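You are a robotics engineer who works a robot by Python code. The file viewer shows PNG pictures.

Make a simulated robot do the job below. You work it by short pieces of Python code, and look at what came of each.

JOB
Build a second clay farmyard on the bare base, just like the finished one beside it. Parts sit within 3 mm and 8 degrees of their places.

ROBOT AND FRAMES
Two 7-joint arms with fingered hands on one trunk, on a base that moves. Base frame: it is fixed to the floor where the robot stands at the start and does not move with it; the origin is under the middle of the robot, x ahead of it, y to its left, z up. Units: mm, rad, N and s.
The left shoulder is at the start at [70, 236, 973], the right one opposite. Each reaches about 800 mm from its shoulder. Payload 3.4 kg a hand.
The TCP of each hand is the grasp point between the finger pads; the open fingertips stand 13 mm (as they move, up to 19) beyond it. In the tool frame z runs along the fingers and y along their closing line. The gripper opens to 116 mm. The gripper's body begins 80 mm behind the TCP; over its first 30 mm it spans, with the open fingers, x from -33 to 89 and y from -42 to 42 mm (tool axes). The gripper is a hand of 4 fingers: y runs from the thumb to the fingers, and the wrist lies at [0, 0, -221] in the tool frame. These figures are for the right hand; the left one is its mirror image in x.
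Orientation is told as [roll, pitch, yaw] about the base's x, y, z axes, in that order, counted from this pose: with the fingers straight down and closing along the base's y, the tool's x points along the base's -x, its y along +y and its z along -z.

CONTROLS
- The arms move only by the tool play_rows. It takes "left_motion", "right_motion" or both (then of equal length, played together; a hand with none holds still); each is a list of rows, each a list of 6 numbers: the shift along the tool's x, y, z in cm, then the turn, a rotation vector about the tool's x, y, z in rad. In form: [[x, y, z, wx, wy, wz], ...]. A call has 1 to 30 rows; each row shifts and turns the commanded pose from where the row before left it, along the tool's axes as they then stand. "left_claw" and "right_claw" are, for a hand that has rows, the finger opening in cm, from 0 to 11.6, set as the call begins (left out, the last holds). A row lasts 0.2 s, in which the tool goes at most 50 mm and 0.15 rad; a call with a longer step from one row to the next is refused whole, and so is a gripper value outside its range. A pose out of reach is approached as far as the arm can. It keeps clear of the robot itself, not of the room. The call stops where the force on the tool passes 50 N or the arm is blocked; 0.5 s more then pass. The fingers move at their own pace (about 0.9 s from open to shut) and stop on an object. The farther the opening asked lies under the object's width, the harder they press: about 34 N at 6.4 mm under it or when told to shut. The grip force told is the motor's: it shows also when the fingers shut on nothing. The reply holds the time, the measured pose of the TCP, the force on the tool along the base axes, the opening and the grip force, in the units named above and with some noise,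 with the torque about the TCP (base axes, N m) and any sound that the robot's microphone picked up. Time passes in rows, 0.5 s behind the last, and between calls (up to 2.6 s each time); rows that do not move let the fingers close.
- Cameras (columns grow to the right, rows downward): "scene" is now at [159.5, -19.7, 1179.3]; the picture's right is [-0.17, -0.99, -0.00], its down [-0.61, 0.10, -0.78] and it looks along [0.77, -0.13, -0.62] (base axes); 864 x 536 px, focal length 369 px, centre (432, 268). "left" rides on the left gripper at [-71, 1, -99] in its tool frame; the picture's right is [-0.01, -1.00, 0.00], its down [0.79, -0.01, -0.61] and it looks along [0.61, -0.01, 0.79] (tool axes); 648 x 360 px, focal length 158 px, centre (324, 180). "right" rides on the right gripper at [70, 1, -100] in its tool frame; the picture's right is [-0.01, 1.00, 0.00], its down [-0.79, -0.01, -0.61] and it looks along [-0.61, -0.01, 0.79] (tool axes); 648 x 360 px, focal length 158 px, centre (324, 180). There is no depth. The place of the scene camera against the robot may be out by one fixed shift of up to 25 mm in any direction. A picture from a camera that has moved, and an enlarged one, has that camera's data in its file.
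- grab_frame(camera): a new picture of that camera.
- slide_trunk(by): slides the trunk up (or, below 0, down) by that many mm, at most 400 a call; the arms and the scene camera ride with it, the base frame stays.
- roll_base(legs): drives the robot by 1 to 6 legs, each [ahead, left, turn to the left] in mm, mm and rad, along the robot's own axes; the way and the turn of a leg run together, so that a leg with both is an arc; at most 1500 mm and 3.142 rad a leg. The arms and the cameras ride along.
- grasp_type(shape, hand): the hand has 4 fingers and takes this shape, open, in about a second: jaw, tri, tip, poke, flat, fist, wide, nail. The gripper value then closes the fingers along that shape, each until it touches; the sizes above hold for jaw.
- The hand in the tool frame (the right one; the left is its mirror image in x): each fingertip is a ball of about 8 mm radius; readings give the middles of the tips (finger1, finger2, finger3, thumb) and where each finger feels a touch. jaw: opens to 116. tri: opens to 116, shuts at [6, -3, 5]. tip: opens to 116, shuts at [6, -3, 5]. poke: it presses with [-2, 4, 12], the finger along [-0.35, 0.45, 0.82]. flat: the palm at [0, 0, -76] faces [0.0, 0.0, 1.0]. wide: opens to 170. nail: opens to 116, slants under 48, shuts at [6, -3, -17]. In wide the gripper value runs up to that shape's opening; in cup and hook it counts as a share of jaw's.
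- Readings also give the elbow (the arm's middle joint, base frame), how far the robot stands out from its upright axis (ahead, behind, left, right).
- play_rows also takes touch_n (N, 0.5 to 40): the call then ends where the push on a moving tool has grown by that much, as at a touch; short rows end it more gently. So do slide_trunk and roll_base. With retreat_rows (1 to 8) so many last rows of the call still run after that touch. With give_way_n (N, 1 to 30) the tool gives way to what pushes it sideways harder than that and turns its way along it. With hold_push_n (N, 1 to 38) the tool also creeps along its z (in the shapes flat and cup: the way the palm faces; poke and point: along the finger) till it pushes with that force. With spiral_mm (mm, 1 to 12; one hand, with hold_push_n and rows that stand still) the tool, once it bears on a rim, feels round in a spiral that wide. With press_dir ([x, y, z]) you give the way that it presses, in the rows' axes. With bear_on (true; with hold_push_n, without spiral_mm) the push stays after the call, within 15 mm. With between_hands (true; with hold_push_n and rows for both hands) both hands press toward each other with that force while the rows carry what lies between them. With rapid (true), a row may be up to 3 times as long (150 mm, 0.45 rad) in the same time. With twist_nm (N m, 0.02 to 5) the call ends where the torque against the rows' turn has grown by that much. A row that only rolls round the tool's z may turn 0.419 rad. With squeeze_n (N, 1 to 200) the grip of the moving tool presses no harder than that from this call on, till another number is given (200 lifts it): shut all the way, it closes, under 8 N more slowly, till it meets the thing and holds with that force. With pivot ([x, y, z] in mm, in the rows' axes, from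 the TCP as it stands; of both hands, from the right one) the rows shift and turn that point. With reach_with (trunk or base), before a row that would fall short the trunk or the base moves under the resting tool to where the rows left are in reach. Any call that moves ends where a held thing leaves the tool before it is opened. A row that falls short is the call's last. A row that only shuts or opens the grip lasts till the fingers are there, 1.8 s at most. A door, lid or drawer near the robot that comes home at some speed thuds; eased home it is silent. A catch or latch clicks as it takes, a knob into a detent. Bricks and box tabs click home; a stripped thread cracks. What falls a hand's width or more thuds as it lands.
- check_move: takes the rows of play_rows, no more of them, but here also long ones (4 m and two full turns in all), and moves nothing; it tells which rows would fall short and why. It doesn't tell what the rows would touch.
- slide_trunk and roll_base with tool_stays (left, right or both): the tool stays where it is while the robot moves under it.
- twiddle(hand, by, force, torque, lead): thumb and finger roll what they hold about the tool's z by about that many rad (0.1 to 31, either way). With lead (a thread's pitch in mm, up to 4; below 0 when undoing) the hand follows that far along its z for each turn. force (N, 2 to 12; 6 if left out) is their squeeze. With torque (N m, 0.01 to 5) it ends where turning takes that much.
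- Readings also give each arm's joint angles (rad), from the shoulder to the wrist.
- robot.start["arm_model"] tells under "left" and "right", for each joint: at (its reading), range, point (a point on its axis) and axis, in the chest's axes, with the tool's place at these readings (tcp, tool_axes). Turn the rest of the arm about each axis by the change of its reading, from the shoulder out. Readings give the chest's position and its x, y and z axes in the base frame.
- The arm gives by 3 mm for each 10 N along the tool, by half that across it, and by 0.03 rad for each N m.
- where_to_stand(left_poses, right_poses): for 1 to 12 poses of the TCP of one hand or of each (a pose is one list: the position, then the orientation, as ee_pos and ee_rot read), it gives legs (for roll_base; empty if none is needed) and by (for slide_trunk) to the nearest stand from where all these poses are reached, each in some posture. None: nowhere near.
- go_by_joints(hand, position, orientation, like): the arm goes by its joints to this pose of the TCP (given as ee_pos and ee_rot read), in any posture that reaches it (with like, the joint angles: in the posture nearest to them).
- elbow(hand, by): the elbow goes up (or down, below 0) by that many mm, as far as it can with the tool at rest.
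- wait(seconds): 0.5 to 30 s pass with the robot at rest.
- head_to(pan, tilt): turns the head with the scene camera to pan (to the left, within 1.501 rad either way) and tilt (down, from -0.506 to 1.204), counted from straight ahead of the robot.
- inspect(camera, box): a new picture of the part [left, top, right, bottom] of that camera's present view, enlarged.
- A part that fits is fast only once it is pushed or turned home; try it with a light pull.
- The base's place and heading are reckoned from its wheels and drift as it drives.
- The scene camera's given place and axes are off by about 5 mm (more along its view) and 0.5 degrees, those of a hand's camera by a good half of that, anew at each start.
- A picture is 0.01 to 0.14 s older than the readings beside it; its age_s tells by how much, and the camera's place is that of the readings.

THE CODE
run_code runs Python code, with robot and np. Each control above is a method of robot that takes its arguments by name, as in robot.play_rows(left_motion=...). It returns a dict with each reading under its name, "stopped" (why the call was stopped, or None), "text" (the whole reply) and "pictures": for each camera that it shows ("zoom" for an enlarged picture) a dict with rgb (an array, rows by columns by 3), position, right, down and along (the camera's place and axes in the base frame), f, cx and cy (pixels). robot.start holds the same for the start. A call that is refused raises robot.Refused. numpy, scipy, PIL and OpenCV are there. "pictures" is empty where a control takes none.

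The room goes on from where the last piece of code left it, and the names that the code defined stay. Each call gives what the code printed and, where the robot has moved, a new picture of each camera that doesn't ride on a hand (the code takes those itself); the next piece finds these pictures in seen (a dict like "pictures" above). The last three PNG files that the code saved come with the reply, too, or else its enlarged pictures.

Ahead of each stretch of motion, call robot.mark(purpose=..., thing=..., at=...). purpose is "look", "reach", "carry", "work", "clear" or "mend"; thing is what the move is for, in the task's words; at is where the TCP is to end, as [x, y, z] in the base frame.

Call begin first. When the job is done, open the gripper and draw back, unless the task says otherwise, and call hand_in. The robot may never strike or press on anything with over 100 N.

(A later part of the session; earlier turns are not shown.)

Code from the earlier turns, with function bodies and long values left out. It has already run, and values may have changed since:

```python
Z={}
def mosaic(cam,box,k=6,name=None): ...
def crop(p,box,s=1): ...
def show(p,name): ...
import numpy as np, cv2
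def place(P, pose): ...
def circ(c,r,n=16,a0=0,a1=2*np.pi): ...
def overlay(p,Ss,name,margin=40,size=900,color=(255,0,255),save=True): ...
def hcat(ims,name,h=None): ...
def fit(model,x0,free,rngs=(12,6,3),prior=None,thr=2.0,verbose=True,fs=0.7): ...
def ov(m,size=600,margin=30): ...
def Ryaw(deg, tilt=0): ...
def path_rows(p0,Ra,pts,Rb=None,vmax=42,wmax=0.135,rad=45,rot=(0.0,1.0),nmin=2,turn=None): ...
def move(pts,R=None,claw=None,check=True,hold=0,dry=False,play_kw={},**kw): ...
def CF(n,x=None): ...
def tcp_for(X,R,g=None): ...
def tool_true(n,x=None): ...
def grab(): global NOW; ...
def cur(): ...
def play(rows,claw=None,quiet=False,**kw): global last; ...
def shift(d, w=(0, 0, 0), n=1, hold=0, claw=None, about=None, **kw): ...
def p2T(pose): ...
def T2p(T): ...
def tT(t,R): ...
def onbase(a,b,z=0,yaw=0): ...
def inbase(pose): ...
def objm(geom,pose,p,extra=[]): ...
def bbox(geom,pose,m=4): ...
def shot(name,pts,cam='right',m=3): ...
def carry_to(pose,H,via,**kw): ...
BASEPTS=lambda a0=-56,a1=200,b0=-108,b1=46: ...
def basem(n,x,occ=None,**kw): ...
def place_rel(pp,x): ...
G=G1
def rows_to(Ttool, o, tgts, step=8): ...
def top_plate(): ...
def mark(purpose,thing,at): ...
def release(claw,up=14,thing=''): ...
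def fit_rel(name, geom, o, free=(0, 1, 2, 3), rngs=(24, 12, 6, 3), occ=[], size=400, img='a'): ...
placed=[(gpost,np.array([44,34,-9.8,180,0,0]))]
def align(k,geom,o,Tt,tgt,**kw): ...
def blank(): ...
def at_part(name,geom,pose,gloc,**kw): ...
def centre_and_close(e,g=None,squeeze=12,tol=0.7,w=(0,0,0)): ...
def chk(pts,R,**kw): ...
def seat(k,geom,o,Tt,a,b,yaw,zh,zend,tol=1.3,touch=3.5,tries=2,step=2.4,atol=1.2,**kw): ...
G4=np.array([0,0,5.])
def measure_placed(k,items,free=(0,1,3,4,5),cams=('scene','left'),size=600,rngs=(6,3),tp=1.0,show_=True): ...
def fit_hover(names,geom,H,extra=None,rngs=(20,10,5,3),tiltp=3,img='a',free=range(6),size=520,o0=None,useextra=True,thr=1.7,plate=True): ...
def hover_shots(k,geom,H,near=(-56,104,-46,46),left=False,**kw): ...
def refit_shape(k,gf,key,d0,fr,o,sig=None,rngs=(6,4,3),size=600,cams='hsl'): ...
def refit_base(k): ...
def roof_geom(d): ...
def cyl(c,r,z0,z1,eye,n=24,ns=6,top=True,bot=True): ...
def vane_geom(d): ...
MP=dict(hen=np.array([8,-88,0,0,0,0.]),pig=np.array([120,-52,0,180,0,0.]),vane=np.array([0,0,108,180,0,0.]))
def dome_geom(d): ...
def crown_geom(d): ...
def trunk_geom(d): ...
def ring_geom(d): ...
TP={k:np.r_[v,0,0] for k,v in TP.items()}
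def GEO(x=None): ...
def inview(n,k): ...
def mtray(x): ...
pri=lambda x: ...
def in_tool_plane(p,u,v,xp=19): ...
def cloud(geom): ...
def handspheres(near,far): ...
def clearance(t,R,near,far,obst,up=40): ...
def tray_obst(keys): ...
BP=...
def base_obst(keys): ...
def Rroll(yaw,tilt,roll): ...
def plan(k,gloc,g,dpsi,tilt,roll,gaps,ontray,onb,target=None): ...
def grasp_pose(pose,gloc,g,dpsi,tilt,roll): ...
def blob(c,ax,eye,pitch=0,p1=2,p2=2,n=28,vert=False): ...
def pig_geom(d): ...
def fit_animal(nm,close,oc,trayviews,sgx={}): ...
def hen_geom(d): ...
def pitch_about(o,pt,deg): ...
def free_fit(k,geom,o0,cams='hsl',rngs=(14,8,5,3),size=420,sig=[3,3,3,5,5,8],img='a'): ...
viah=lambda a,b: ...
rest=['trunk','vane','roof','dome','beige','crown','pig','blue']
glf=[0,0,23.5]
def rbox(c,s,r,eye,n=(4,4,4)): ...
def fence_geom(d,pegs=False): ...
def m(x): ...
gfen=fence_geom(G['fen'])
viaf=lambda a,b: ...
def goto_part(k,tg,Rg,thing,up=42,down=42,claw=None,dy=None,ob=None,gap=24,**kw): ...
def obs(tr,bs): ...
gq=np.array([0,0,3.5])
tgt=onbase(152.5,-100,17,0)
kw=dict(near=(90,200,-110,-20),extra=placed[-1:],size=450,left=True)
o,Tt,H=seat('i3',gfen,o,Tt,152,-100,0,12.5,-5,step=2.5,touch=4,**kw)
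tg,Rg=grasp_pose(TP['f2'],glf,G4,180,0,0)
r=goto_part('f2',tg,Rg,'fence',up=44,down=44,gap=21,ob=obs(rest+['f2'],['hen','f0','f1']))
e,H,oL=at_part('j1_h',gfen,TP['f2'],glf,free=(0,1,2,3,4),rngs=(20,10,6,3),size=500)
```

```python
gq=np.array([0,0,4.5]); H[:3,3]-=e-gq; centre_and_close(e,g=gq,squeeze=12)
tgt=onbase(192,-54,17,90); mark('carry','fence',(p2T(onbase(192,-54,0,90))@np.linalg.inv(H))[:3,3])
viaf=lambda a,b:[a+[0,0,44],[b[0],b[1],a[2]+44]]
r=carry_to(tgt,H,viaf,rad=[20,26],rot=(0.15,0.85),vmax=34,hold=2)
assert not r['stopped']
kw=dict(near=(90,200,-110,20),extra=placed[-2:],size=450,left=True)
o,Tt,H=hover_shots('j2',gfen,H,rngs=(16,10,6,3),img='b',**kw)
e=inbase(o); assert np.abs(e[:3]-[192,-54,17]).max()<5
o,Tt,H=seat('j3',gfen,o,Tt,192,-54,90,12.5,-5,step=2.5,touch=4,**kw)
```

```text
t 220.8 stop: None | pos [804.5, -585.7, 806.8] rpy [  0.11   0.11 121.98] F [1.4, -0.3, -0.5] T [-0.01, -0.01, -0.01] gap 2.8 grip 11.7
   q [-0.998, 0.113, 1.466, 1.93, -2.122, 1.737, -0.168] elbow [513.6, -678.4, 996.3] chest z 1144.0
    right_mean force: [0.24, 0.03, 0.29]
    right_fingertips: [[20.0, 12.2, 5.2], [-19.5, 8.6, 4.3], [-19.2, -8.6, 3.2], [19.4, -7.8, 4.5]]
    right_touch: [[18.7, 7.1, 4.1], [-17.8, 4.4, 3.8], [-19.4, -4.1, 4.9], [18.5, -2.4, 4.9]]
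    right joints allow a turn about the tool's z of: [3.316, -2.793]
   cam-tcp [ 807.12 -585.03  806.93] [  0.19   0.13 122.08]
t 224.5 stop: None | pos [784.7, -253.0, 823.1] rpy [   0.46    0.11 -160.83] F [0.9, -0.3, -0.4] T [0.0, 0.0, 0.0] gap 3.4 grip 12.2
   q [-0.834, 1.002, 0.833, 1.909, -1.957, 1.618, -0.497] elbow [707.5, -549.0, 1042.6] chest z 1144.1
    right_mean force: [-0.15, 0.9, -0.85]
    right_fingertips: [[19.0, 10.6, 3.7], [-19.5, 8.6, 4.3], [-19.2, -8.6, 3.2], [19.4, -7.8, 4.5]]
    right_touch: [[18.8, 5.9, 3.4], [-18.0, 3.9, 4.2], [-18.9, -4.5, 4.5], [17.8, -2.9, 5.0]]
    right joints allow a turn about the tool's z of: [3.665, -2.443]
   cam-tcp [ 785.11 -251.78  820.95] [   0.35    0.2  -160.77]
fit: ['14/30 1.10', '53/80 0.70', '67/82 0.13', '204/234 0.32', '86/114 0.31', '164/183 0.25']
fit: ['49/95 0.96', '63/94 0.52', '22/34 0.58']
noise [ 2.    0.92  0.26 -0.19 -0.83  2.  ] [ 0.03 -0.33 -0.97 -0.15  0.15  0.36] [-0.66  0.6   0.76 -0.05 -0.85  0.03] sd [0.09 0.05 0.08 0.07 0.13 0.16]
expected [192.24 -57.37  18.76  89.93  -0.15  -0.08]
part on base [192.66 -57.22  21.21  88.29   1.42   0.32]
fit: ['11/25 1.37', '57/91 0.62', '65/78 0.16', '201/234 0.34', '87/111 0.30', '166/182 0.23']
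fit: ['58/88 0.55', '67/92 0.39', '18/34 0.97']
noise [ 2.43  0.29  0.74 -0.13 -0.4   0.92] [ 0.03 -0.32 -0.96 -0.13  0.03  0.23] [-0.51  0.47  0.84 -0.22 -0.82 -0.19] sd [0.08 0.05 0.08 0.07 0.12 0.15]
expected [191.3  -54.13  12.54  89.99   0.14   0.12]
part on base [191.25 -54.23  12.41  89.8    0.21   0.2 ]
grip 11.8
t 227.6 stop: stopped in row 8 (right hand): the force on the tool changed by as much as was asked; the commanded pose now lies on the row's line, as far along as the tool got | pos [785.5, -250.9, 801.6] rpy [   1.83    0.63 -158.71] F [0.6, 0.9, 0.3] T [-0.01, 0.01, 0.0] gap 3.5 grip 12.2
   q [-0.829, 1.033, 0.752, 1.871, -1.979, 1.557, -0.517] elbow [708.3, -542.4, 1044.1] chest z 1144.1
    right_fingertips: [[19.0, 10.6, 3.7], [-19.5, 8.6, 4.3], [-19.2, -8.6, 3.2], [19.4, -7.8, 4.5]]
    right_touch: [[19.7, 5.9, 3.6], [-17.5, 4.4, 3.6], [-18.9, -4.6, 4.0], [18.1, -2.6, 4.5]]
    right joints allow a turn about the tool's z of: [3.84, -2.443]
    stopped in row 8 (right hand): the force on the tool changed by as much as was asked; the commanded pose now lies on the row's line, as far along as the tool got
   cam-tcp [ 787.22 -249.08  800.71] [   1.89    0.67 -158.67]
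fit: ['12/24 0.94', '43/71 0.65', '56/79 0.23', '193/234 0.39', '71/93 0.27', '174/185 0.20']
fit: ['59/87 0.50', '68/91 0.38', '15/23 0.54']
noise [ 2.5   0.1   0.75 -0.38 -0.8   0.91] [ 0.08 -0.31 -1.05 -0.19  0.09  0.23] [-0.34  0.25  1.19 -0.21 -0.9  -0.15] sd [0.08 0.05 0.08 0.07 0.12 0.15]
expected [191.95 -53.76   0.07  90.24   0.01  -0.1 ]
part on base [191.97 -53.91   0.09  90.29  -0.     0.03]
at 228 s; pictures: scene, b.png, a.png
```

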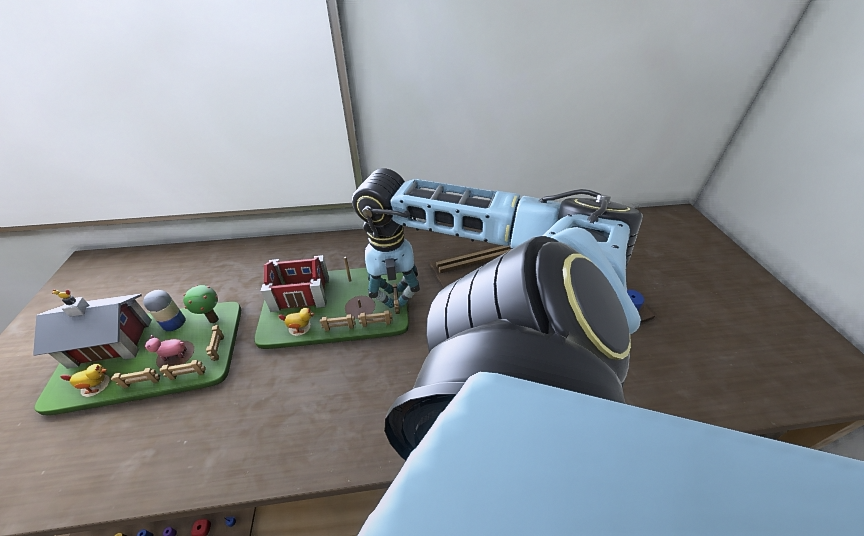

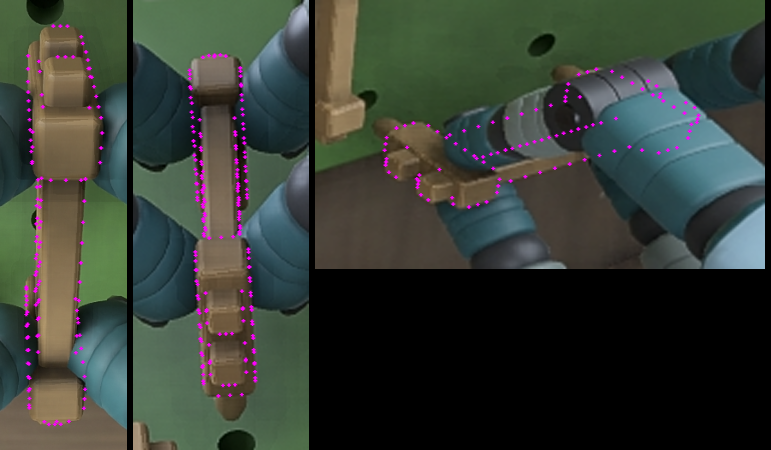

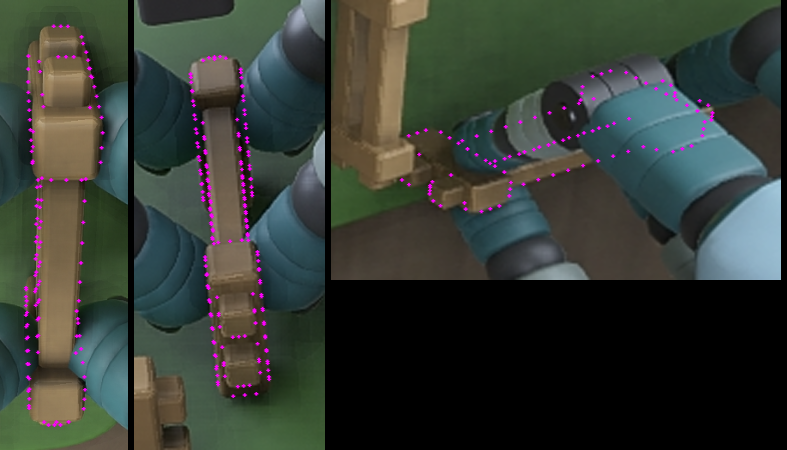

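```python
release(22,thing='fence'); placed.append((gfen,np.array([192,-54,0,90.2,0,0]))); ge=GEO(); ge['f0']=ge['f1']=ge['f2']=gfen
done=['hen','f0','f1','f2']
TP['blue'][3]=118; BP['blue']=[98,24,0,180]
plan('blue',[0,0,17],G4,0,0,0,[(40,40),(20,20)],['pig','crown','roof'],done)
tg,Rg=grasp_pose(TP['blue'],[0,0,17],G4,0,0,0)
t,R=cur(); pts=[t+[0,0,62],tg+[0,0,66],tg]; print(chk(pts,Rg,rad=[24,24],rot=(0.12,0.85),wmax=0.145))
```

```text
blue tray psi 118 [({}, np.float64(8.7)), ({}, np.float64(8.7))]
blue base psi 109 [({}, np.float64(8.7)), ({}, np.float64(8.7))]
(17, 'every row is in reach')
at 229 s; pictures: scene
```

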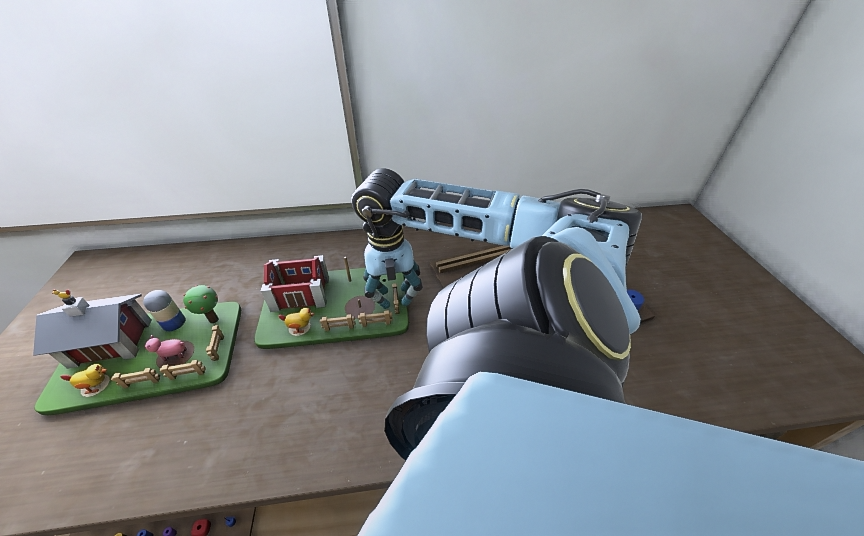

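```python
import inspect as _ins, time
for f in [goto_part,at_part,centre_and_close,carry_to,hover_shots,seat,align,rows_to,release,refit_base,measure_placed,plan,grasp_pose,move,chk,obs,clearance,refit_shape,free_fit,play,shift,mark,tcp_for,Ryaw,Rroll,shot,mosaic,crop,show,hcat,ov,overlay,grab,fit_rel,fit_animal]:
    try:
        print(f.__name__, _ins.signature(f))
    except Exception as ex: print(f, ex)
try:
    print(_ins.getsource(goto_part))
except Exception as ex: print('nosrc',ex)
print(cur()); print(tg,Rg); print(G); print(TP); print(BP); print(MP); print(done,rest)
blank()
```

```text
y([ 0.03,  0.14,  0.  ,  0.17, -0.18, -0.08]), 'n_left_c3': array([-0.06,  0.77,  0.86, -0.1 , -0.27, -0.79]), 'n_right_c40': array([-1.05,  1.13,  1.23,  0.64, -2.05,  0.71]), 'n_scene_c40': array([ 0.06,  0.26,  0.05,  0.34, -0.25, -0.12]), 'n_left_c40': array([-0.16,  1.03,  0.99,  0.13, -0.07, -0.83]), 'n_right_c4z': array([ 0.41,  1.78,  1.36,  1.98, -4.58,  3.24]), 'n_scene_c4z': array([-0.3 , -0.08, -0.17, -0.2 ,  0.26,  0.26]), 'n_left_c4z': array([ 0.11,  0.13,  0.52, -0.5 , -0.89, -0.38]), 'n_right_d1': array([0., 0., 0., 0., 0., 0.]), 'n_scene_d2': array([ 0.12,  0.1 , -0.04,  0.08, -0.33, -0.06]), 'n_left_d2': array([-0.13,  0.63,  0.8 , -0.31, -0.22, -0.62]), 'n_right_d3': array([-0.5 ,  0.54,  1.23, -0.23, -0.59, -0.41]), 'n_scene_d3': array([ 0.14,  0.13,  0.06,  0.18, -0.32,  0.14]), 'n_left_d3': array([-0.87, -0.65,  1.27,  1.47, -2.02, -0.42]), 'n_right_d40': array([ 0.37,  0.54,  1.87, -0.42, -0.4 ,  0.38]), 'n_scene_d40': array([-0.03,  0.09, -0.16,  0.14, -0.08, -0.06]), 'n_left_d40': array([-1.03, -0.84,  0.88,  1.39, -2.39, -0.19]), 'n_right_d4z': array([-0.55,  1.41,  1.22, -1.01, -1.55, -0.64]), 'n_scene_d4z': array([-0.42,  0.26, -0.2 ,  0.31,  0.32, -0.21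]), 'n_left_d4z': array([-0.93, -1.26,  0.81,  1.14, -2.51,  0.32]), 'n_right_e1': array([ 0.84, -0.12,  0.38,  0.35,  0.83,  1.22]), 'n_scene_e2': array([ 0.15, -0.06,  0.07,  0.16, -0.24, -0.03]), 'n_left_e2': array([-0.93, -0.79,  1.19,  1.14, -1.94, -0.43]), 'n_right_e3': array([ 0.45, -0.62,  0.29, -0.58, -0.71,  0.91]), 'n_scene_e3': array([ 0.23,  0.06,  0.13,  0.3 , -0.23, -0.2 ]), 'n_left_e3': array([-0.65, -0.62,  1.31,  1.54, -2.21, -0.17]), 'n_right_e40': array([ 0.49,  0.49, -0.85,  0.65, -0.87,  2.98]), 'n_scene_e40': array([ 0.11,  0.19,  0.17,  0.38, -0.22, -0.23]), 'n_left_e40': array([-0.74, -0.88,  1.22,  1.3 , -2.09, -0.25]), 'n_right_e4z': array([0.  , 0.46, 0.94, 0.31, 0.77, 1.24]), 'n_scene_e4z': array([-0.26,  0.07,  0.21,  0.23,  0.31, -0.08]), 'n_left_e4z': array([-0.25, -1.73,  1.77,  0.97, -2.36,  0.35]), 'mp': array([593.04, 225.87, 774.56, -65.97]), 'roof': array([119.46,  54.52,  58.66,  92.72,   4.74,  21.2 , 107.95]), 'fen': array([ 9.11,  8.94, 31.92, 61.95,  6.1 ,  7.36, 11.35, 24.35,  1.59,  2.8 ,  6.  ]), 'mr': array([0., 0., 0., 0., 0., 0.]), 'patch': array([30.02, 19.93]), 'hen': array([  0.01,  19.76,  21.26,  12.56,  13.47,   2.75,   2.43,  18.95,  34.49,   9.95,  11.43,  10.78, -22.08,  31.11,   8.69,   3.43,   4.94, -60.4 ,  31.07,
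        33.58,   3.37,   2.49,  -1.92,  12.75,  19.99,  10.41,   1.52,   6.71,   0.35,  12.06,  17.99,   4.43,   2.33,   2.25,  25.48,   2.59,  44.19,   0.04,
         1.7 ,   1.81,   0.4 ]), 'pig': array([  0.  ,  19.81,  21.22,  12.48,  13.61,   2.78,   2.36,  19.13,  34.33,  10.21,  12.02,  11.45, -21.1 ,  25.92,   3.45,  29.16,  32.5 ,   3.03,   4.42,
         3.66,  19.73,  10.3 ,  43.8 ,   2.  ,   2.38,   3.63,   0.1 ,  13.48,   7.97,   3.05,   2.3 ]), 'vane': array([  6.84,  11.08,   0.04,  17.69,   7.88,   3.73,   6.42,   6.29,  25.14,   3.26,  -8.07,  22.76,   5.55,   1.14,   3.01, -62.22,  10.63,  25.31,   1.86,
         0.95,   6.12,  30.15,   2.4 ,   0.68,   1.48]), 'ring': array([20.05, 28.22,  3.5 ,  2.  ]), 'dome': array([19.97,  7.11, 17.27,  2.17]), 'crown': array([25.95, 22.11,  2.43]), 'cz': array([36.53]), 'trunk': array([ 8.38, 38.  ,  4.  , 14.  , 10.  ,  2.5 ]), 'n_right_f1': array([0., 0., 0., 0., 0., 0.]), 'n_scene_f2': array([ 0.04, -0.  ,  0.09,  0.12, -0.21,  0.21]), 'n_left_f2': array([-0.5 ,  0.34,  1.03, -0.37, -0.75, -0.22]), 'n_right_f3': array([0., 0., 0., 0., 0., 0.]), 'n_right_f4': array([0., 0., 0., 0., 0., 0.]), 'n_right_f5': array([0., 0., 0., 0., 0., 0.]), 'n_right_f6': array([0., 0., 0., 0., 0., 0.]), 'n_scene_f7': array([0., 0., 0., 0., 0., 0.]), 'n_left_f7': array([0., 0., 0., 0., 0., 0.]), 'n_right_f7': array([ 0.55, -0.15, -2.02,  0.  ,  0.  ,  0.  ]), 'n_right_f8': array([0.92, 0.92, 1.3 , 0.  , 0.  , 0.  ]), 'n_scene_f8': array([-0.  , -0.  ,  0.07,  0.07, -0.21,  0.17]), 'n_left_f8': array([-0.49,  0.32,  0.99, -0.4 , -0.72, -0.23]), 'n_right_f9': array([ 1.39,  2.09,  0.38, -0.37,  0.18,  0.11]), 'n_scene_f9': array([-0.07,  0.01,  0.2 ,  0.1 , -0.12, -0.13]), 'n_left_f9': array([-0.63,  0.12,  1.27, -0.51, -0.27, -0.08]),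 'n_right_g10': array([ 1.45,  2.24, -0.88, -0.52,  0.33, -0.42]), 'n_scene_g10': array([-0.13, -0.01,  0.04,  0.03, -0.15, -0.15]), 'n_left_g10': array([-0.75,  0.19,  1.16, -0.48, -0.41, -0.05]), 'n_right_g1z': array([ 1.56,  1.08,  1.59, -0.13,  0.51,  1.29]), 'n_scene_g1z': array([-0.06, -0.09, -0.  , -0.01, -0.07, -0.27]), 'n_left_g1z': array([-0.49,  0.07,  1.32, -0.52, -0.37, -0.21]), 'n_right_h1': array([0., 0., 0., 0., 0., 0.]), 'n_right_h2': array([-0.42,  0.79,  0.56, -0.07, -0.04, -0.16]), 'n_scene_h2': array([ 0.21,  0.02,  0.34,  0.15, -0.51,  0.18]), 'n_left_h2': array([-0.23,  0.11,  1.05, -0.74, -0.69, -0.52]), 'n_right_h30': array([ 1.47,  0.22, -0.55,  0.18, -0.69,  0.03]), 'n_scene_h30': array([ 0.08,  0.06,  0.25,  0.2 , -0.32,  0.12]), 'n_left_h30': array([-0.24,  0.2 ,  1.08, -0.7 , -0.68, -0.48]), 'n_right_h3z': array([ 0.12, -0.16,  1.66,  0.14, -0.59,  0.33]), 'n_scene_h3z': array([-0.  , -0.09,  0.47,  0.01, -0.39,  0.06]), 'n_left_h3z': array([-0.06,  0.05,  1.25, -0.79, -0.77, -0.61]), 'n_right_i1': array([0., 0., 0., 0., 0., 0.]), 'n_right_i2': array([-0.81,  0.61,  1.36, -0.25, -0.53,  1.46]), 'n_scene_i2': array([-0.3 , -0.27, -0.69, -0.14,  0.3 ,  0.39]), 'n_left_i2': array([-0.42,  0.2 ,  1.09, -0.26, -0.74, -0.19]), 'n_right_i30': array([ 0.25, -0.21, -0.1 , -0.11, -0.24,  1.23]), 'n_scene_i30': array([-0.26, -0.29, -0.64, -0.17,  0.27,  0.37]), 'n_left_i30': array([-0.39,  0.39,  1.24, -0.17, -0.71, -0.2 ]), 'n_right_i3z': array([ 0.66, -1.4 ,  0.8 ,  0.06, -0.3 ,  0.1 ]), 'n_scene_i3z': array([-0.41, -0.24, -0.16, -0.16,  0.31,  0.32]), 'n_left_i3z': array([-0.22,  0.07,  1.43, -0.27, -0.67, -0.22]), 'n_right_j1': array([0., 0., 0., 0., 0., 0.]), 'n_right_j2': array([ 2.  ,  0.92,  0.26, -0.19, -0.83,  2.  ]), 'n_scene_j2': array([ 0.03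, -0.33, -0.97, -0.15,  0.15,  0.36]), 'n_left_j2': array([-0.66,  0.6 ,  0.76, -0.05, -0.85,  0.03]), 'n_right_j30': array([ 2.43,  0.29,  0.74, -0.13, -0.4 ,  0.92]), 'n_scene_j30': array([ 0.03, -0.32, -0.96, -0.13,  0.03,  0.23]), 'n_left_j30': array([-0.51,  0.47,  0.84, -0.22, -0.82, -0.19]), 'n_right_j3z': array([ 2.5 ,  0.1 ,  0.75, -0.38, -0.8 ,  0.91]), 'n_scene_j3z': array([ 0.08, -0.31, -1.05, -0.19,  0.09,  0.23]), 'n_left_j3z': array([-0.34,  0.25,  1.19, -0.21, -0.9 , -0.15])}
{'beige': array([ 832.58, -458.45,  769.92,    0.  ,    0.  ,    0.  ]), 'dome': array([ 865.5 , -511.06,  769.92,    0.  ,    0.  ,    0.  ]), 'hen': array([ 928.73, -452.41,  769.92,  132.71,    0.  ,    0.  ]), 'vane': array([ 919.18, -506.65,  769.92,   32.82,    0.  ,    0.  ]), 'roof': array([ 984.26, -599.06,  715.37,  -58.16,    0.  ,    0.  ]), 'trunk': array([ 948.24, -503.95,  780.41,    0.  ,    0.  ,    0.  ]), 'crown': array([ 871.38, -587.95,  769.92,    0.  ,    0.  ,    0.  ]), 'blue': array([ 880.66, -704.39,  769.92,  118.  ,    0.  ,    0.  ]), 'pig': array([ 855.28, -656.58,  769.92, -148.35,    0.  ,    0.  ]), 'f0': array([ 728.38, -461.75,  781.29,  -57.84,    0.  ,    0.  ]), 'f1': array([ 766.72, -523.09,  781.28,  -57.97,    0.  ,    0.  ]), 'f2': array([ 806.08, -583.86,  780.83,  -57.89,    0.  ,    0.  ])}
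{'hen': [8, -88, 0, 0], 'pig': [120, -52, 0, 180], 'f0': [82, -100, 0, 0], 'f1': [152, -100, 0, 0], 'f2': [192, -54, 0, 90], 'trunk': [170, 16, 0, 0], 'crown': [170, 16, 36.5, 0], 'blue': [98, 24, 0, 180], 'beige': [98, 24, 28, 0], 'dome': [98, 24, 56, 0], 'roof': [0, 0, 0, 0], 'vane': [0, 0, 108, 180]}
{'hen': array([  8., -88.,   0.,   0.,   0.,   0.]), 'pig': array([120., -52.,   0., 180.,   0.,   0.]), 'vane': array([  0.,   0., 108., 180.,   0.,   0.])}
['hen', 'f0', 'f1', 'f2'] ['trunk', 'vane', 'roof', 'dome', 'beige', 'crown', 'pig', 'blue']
at 229 s; pictures: z.png
```

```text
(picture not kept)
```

```python
print(cur()); print(tg,Rg)
blank()
```

```text
(array([ 787.11, -250.59,  799.52]), array([[ 0.93,  0.36,  0.02],
       [ 0.36, -0.93, -0.03],
       [ 0.01,  0.03, -1.  ]]))
[ 880.66 -704.39  791.92] [[ 0.47 -0.88  0.  ]
 [-0.88 -0.47  0.  ]
 [ 0.    0.   -1.  ]]
at 229 s; pictures: z.png
```

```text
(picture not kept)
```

```python
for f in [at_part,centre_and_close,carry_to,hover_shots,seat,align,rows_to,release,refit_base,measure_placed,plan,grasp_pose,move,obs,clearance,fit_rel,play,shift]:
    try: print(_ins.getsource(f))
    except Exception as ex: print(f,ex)
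blank()
```

```text
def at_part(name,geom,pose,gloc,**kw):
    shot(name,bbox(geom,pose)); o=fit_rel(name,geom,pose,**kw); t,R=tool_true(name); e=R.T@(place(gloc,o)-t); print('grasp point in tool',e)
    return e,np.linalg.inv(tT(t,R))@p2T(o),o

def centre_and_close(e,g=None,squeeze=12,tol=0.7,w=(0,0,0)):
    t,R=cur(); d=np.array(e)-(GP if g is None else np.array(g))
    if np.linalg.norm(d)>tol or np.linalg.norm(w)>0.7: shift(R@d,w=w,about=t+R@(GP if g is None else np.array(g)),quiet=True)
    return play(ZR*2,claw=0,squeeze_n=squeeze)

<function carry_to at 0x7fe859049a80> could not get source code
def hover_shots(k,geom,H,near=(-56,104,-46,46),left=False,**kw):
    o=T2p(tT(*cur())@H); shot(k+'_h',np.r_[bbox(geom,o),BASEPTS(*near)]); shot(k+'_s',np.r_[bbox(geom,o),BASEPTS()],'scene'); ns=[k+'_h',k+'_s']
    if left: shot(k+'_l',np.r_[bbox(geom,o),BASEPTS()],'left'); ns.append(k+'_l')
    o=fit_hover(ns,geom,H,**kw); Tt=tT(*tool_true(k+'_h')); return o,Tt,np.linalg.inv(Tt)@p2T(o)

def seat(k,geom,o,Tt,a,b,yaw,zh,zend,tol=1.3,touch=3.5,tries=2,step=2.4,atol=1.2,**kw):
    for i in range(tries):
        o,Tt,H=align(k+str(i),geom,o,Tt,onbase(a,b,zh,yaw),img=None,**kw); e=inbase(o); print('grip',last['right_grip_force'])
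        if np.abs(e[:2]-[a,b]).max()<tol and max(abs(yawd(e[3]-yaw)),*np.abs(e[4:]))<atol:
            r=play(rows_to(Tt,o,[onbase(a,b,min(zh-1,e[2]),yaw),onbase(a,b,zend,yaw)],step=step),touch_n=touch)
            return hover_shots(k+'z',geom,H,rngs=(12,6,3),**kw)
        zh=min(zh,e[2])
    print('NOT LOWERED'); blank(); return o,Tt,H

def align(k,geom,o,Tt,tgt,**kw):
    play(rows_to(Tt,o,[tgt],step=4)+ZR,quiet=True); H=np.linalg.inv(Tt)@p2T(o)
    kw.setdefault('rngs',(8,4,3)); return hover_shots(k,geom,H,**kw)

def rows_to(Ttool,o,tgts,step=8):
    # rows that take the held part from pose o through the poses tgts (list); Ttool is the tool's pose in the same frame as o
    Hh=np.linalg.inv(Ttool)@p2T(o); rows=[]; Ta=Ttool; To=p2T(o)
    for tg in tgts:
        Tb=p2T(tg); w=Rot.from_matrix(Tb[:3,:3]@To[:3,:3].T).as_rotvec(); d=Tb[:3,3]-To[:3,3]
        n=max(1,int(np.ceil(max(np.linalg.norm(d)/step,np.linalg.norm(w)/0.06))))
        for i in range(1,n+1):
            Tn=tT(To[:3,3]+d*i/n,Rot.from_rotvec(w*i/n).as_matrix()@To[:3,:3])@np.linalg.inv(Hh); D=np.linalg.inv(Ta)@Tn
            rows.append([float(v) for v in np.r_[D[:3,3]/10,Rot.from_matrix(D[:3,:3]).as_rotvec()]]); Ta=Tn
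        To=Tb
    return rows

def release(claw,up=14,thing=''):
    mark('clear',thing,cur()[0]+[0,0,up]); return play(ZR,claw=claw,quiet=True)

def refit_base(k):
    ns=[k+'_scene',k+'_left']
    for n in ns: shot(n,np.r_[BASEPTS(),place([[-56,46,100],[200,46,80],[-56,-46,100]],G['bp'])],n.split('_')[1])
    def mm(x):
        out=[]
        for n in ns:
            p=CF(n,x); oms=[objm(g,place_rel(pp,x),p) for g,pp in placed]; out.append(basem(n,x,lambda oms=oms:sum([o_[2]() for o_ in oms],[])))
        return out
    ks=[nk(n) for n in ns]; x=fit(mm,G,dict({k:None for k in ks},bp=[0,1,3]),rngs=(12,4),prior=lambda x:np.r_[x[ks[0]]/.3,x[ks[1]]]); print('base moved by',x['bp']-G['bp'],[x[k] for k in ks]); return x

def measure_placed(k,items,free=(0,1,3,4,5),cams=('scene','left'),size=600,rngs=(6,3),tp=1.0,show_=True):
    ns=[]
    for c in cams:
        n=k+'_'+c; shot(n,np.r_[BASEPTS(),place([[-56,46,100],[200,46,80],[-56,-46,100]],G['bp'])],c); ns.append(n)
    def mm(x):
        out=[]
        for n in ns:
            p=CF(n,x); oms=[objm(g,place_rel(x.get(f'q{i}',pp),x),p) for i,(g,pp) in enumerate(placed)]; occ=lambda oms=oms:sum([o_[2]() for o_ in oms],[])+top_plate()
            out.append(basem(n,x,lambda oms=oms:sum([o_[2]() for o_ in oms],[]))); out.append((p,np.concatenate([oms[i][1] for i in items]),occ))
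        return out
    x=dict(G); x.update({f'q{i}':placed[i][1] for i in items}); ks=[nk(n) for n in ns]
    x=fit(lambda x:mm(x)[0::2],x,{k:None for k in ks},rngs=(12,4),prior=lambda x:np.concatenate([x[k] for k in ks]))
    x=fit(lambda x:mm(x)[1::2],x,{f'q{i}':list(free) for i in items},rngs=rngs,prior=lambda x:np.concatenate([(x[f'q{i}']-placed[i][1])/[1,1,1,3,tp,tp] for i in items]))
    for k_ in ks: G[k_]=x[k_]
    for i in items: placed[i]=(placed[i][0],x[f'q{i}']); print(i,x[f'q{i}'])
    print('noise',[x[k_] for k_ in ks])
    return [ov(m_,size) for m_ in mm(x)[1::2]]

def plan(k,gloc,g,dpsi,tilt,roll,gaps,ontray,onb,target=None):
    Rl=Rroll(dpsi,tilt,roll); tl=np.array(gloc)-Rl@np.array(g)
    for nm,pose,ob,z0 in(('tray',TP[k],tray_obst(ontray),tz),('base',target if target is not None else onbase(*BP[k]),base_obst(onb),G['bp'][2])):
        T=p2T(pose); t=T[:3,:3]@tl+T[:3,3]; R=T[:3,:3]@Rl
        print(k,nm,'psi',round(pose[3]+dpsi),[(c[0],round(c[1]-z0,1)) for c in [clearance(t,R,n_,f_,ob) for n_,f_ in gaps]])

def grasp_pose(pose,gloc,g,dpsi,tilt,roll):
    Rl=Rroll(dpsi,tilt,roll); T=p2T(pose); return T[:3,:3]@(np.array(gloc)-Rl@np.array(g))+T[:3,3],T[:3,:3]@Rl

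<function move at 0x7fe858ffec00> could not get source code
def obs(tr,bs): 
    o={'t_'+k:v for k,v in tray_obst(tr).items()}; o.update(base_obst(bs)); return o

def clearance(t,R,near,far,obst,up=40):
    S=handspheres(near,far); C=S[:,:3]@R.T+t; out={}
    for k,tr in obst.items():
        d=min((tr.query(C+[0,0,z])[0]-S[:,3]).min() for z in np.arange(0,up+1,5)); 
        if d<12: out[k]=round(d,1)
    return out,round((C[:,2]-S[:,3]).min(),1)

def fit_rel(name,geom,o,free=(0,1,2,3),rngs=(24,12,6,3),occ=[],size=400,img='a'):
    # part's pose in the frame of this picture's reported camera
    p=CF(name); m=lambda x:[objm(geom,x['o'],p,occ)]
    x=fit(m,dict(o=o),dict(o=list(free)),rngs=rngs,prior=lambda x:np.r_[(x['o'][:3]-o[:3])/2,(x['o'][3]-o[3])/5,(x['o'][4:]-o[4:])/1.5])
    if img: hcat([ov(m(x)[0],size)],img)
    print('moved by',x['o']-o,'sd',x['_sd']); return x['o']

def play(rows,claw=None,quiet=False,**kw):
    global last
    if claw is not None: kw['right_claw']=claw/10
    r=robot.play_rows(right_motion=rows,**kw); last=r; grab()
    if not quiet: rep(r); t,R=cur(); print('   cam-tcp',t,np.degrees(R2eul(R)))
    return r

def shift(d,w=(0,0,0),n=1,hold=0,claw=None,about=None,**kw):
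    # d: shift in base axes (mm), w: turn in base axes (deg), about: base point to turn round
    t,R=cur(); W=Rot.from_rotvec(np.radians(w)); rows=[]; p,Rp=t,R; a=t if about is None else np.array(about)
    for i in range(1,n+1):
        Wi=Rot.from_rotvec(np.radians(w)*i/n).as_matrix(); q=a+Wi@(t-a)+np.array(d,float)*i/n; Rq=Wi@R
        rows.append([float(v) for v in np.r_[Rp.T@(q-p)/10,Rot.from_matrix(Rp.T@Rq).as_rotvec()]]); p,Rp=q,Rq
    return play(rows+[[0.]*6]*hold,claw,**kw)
at 229 s; pictures: z.png
```

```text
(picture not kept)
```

```python
ob=obs(['trunk','vane','roof','dome','beige','crown','pig','blue'],done)
r=goto_part('blue',tg,Rg,'silo blue ring',up=62,down=66,claw=40,gap=40,ob=ob)
e,H,o=at_part('right_k1' if False else 'k1_r',ge['blue'],TP['blue'],[0,0,17],free=(0,1,2))
x=refit_base('k1')
```

```text
least room {'t_blue': 5.3}
t 232.5 stop: None | pos [876.6, -705.9, 793.8] rpy [  0.4    0.06 117.69] F [0.1, 0.3, 0.0] T [-0.03, 0.0, -0.01] gap 40.3 grip 0.1
   q [-0.977, 0.342, 1.637, 1.285, -2.185, 1.658, -0.538] elbow [576.0, -666.8, 1009.7] chest z 1145.5
    right_mean force: [0.84, -0.04, -0.55]
    right_fingertips: [[19.2, 28.7, 4.8], [-18.7, 28.5, 5.1], [-19.1, -28.4, 3.7], [19.6, -27.9, 5.4]]
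    right joints allow a turn about the tool's z of: [3.84, -2.443]
   cam-tcp [ 879.12 -704.03  792.66] [  0.33  -0.06 117.68]
fit: ['39/59 0.36']
moved by [ 1.95 -0.91 -0.76  0.    0.    0.  ] sd [0.04 0.06 0.11]
grasp point in tool [ 2.76 -2.54  6.49]
fit: ['64/69 0.13', '65/72 0.22']
base moved by [-0.14 -0.19  0.    0.04] [array([-0.03,  0.03, -0.05,  0.  , -0.03,  0.01]), array([ 0.71, -0.32,  0.76,  0.22, -0.08, -0.24])]
at 233 s; pictures: scene, a.png
```

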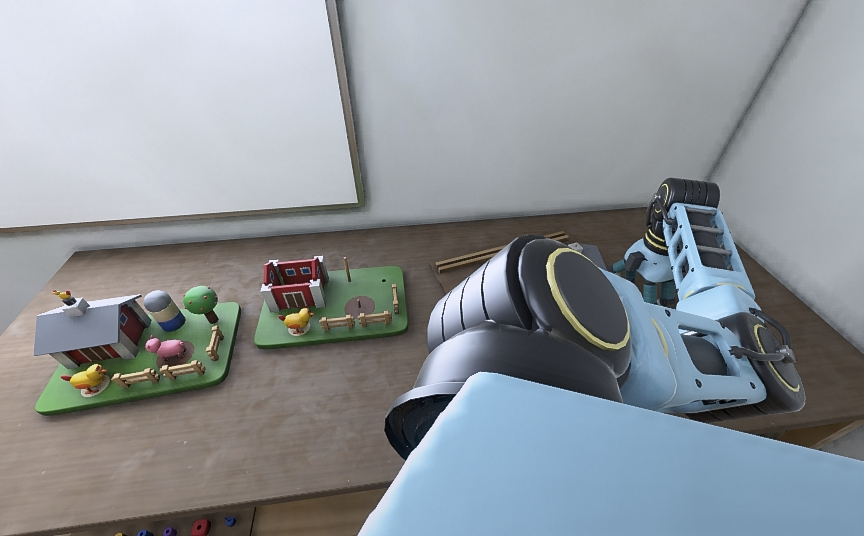

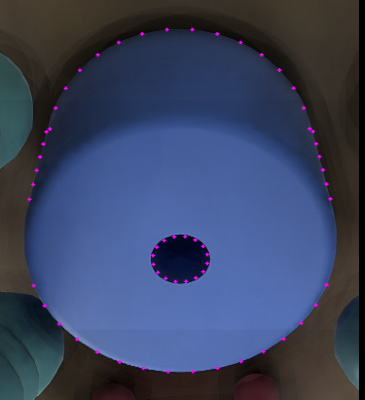

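```python
G['bp']=x['bp']
H[:3,3]-=e-np.array(G4); r=centre_and_close(e,g=G4,squeeze=12)
shot('k2_r',bbox(ge['blue'],T2p(tT(*cur())@H)))
o2=fit_rel('k2_r',ge['blue'],T2p(tT(*tool_true('k2_r'))@H),free=(0,1,2,4,5),rngs=(12,6,3))
H2=np.linalg.inv(tT(*tool_true('k2_r')))@p2T(o2); print(H,H2)
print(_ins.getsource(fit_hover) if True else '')
```

```text
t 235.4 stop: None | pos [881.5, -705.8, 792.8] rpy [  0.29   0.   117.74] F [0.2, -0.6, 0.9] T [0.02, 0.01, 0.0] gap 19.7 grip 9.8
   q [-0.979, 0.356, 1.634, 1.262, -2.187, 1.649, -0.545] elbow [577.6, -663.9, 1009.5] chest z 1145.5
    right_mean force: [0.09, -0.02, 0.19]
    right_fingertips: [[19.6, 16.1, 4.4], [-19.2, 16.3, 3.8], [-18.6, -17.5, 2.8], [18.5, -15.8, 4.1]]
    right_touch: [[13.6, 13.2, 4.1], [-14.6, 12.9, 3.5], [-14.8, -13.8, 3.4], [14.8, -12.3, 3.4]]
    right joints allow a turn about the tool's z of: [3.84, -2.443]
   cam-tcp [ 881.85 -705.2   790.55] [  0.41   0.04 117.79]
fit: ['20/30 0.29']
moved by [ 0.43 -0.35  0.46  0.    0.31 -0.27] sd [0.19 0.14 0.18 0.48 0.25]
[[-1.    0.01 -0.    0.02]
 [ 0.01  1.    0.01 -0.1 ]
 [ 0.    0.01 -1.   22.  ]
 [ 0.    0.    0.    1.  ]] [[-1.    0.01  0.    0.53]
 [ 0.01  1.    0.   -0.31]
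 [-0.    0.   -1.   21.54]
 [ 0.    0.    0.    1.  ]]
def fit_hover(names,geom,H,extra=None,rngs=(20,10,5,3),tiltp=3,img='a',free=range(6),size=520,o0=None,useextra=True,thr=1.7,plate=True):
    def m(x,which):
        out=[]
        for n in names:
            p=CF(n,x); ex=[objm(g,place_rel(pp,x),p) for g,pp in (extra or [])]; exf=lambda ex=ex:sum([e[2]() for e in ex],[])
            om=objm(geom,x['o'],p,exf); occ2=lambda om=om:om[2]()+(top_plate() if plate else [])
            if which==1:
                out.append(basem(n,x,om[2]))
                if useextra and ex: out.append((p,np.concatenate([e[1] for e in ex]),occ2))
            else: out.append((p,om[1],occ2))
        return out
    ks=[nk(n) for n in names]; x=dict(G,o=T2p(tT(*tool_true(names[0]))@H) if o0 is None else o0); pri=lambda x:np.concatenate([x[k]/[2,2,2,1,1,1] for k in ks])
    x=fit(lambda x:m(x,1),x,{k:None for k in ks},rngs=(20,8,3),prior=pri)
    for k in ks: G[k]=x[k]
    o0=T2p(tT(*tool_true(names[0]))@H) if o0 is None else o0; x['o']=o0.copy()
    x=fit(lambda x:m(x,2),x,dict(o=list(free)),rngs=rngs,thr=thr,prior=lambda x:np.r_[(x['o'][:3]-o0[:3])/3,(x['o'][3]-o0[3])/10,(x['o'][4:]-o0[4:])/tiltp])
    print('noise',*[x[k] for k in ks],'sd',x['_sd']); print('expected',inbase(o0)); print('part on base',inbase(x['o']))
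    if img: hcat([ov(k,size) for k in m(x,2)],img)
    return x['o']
at 235 s; pictures: scene, a.png
```

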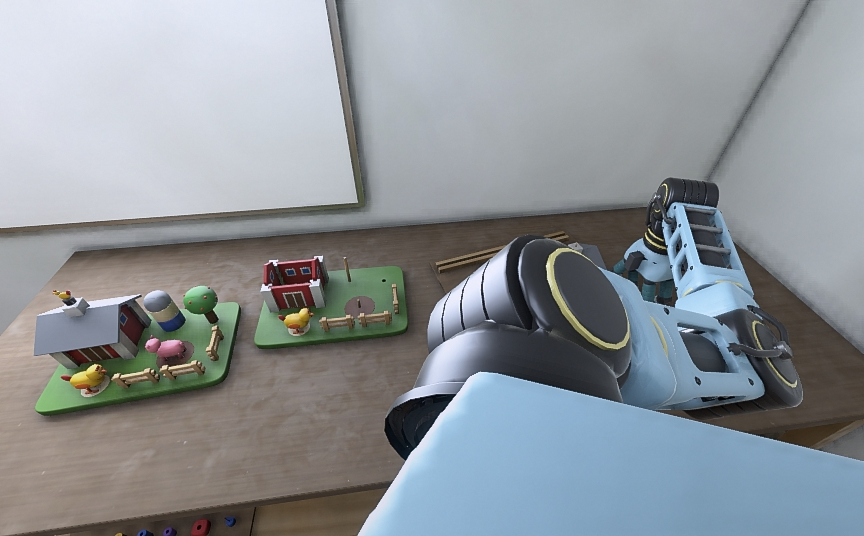

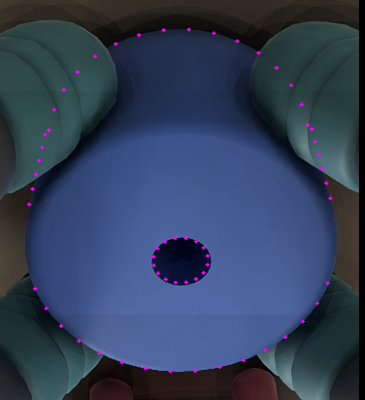

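```python
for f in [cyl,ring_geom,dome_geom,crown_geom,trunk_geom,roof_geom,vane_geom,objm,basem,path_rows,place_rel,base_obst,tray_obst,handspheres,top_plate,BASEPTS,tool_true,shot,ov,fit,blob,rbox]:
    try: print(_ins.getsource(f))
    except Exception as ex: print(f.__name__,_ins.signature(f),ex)
print([k for k in G if not k.startswith('n_')])
blank()
```

```text
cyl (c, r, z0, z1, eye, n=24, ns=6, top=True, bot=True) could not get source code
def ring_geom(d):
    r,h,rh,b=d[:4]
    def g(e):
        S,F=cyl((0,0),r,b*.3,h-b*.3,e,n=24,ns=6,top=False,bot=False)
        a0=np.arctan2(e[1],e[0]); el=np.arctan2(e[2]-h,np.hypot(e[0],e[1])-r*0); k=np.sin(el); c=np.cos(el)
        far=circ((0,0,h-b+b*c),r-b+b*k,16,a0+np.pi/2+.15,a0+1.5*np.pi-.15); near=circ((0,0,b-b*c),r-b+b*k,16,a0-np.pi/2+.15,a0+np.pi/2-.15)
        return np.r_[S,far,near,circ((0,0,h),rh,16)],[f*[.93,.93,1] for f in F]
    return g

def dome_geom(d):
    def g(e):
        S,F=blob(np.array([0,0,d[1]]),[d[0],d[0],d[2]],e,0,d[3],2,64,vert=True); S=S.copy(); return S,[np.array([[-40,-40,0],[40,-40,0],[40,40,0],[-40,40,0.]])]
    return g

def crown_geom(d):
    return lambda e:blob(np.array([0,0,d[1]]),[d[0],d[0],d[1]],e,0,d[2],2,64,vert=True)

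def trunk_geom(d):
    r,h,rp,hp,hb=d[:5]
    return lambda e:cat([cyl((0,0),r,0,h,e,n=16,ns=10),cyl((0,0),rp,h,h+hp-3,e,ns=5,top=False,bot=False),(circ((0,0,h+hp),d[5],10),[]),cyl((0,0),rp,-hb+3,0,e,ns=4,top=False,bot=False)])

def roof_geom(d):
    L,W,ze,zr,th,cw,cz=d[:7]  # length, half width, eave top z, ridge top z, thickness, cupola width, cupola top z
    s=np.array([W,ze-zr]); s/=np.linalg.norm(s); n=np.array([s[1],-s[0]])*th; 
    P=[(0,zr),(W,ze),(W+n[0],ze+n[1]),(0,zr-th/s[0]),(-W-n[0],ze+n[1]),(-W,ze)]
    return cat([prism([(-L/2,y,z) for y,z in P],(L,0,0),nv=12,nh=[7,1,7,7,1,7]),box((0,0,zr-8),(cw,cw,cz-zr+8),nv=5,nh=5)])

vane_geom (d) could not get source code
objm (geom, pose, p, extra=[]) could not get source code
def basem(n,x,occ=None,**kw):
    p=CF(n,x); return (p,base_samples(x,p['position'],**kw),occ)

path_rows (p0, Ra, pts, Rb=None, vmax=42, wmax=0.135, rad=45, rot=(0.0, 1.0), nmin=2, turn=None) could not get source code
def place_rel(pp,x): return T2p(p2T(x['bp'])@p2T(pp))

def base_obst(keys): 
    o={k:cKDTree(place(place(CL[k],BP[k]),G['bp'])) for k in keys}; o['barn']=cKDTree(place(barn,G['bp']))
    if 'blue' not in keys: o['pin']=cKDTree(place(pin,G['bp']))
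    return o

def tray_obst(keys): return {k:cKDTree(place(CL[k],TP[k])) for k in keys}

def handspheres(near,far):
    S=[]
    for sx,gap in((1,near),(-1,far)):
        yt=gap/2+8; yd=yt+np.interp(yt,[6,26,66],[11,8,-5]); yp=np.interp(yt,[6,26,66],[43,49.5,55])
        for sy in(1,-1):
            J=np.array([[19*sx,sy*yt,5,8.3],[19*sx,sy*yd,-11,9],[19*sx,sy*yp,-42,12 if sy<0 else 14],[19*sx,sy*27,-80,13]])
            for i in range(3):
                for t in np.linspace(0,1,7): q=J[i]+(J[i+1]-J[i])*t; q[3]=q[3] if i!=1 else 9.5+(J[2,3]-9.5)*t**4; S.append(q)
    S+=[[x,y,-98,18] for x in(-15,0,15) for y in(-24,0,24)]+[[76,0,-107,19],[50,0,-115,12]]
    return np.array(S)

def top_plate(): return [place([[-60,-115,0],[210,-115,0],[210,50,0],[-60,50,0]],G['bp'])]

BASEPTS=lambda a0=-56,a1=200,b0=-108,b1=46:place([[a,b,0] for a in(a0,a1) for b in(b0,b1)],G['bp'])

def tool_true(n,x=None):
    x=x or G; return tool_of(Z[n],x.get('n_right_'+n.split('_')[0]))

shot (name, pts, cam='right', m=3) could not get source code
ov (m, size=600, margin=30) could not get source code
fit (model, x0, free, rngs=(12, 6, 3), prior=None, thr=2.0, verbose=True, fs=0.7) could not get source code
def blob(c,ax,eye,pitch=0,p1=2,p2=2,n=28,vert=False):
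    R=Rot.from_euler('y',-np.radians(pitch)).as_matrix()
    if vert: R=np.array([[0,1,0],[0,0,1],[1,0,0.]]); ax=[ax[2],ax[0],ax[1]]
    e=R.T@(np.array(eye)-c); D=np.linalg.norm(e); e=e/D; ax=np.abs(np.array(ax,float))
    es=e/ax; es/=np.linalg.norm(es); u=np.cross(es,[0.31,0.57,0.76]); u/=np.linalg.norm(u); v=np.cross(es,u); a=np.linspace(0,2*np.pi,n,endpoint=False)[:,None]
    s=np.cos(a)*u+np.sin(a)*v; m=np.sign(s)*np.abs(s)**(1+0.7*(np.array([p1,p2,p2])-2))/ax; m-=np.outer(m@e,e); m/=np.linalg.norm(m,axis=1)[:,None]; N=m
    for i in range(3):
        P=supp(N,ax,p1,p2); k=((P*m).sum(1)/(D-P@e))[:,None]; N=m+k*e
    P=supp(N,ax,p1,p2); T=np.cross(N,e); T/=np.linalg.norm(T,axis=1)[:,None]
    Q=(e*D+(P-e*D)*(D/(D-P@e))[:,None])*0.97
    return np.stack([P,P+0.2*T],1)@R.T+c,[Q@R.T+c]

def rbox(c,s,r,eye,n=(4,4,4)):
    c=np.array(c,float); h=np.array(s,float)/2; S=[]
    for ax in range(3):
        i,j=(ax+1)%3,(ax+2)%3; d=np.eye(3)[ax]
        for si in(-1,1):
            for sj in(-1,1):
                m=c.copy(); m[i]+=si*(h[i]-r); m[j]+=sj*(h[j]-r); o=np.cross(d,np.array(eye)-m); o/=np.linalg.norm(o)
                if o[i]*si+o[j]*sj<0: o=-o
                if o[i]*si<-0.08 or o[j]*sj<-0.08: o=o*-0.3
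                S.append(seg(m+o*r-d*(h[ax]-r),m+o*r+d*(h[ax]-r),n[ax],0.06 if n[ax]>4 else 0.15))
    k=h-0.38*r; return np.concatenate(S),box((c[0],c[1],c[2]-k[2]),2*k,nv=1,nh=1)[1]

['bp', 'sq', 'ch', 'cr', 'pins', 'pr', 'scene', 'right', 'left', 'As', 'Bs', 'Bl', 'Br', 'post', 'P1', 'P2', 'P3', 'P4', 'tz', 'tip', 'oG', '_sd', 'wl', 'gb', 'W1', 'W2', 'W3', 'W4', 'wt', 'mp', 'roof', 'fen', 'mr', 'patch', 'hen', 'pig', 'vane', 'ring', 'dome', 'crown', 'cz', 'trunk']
at 235 s; pictures: z.png
```

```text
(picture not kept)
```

```python
print(G['pins'],G['pr'])
def pin_geom(h=65,r=3):
    return lambda e: cyl((0,0),r,0,h-3,e,ns=12,top=False,bot=False)
P=place([[85,10,0],[111,38,0],[85,10,75],[111,38,75]],G['bp'])
shot('k2_scene',P,'scene'); shot('k2_left',P,'left')
ims=[]
for n in ['k2_scene','k2_left']:
    p=CF(n); om=objm(pin_geom(),onbase(98,24,0,0),p); 
    ims.append(ov((p,np.r_[om[1],place(circ((0,0,65),3,8).reshape(-1,3),onbase(98,24,0,0)).reshape(-1,2,3)],None),700))
hcat(ims,'a')
```

```text
[ 98.  24.  65. 120. -52.  20.   8. -88.  21.] [3.12 2.47 2.53]
at 235 s; pictures: a.png
```

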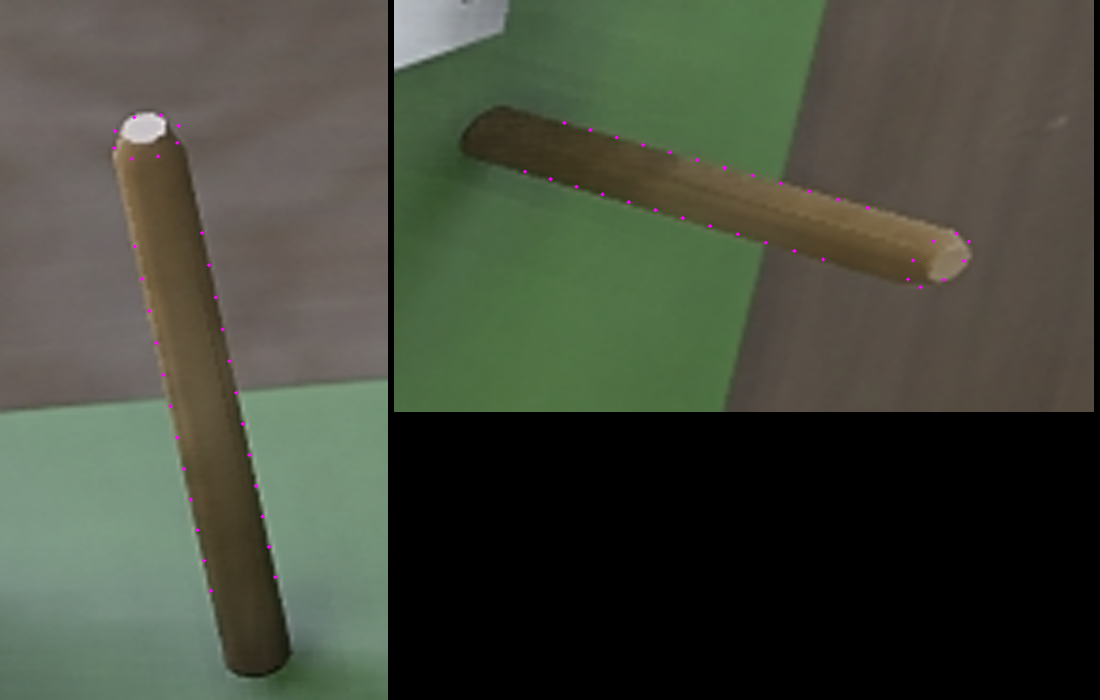

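```python
H=H2
plan('blue',[0,0,17],G4,0,0,0,[(20,20),(36,36)],['pig','crown'],done)
def tool_for(pose,H):
    T=p2T(pose)@np.linalg.inv(H); return T[:3,3],T[:3,:3]
tb,Rb=tool_for(onbase(98,24,74,180),H); t,R=cur(); print(tb)
pts=[t+[0,0,tb[2]-t[2]+6],tb+[0,0,6],tb]
pts=[t+[0,0,tb[2]-t[2]+2],tb]
print(chk(pts,Rb,rad=[45],rot=(0.15,0.85)))
tb2,Rb2=tool_for(onbase(98,24,0,180),H); print(chk(pts+[tb2],Rb,rad=[45,0.1],rot=(0.15,0.7)))
blank()
```

```text
blue tray psi 118 [({}, np.float64(8.7)), ({}, np.float64(8.7))]
blue base psi 109 [({}, np.float64(8.7)), ({}, np.float64(8.7))]
[ 830.17 -137.85  870.1 ]
(18, 'every row is in reach')
(20, 'every row is in reach')
at 235 s; pictures: scene, z.png
```

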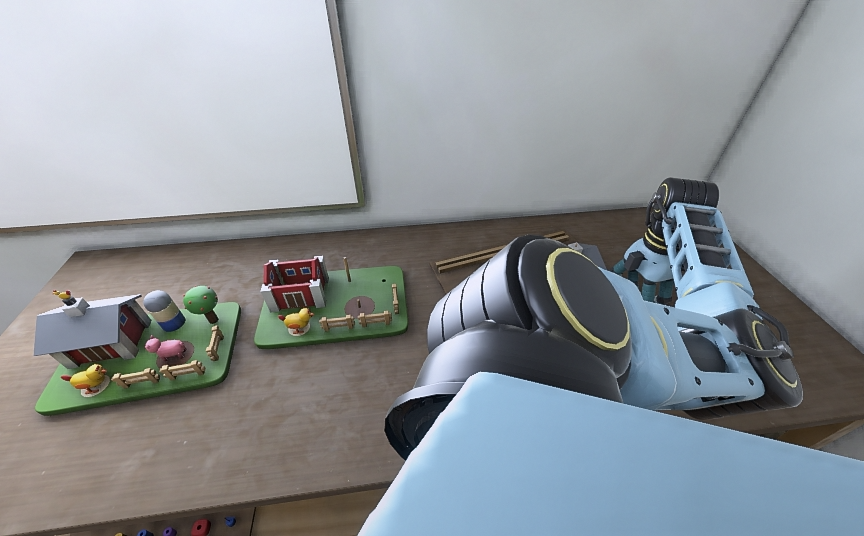

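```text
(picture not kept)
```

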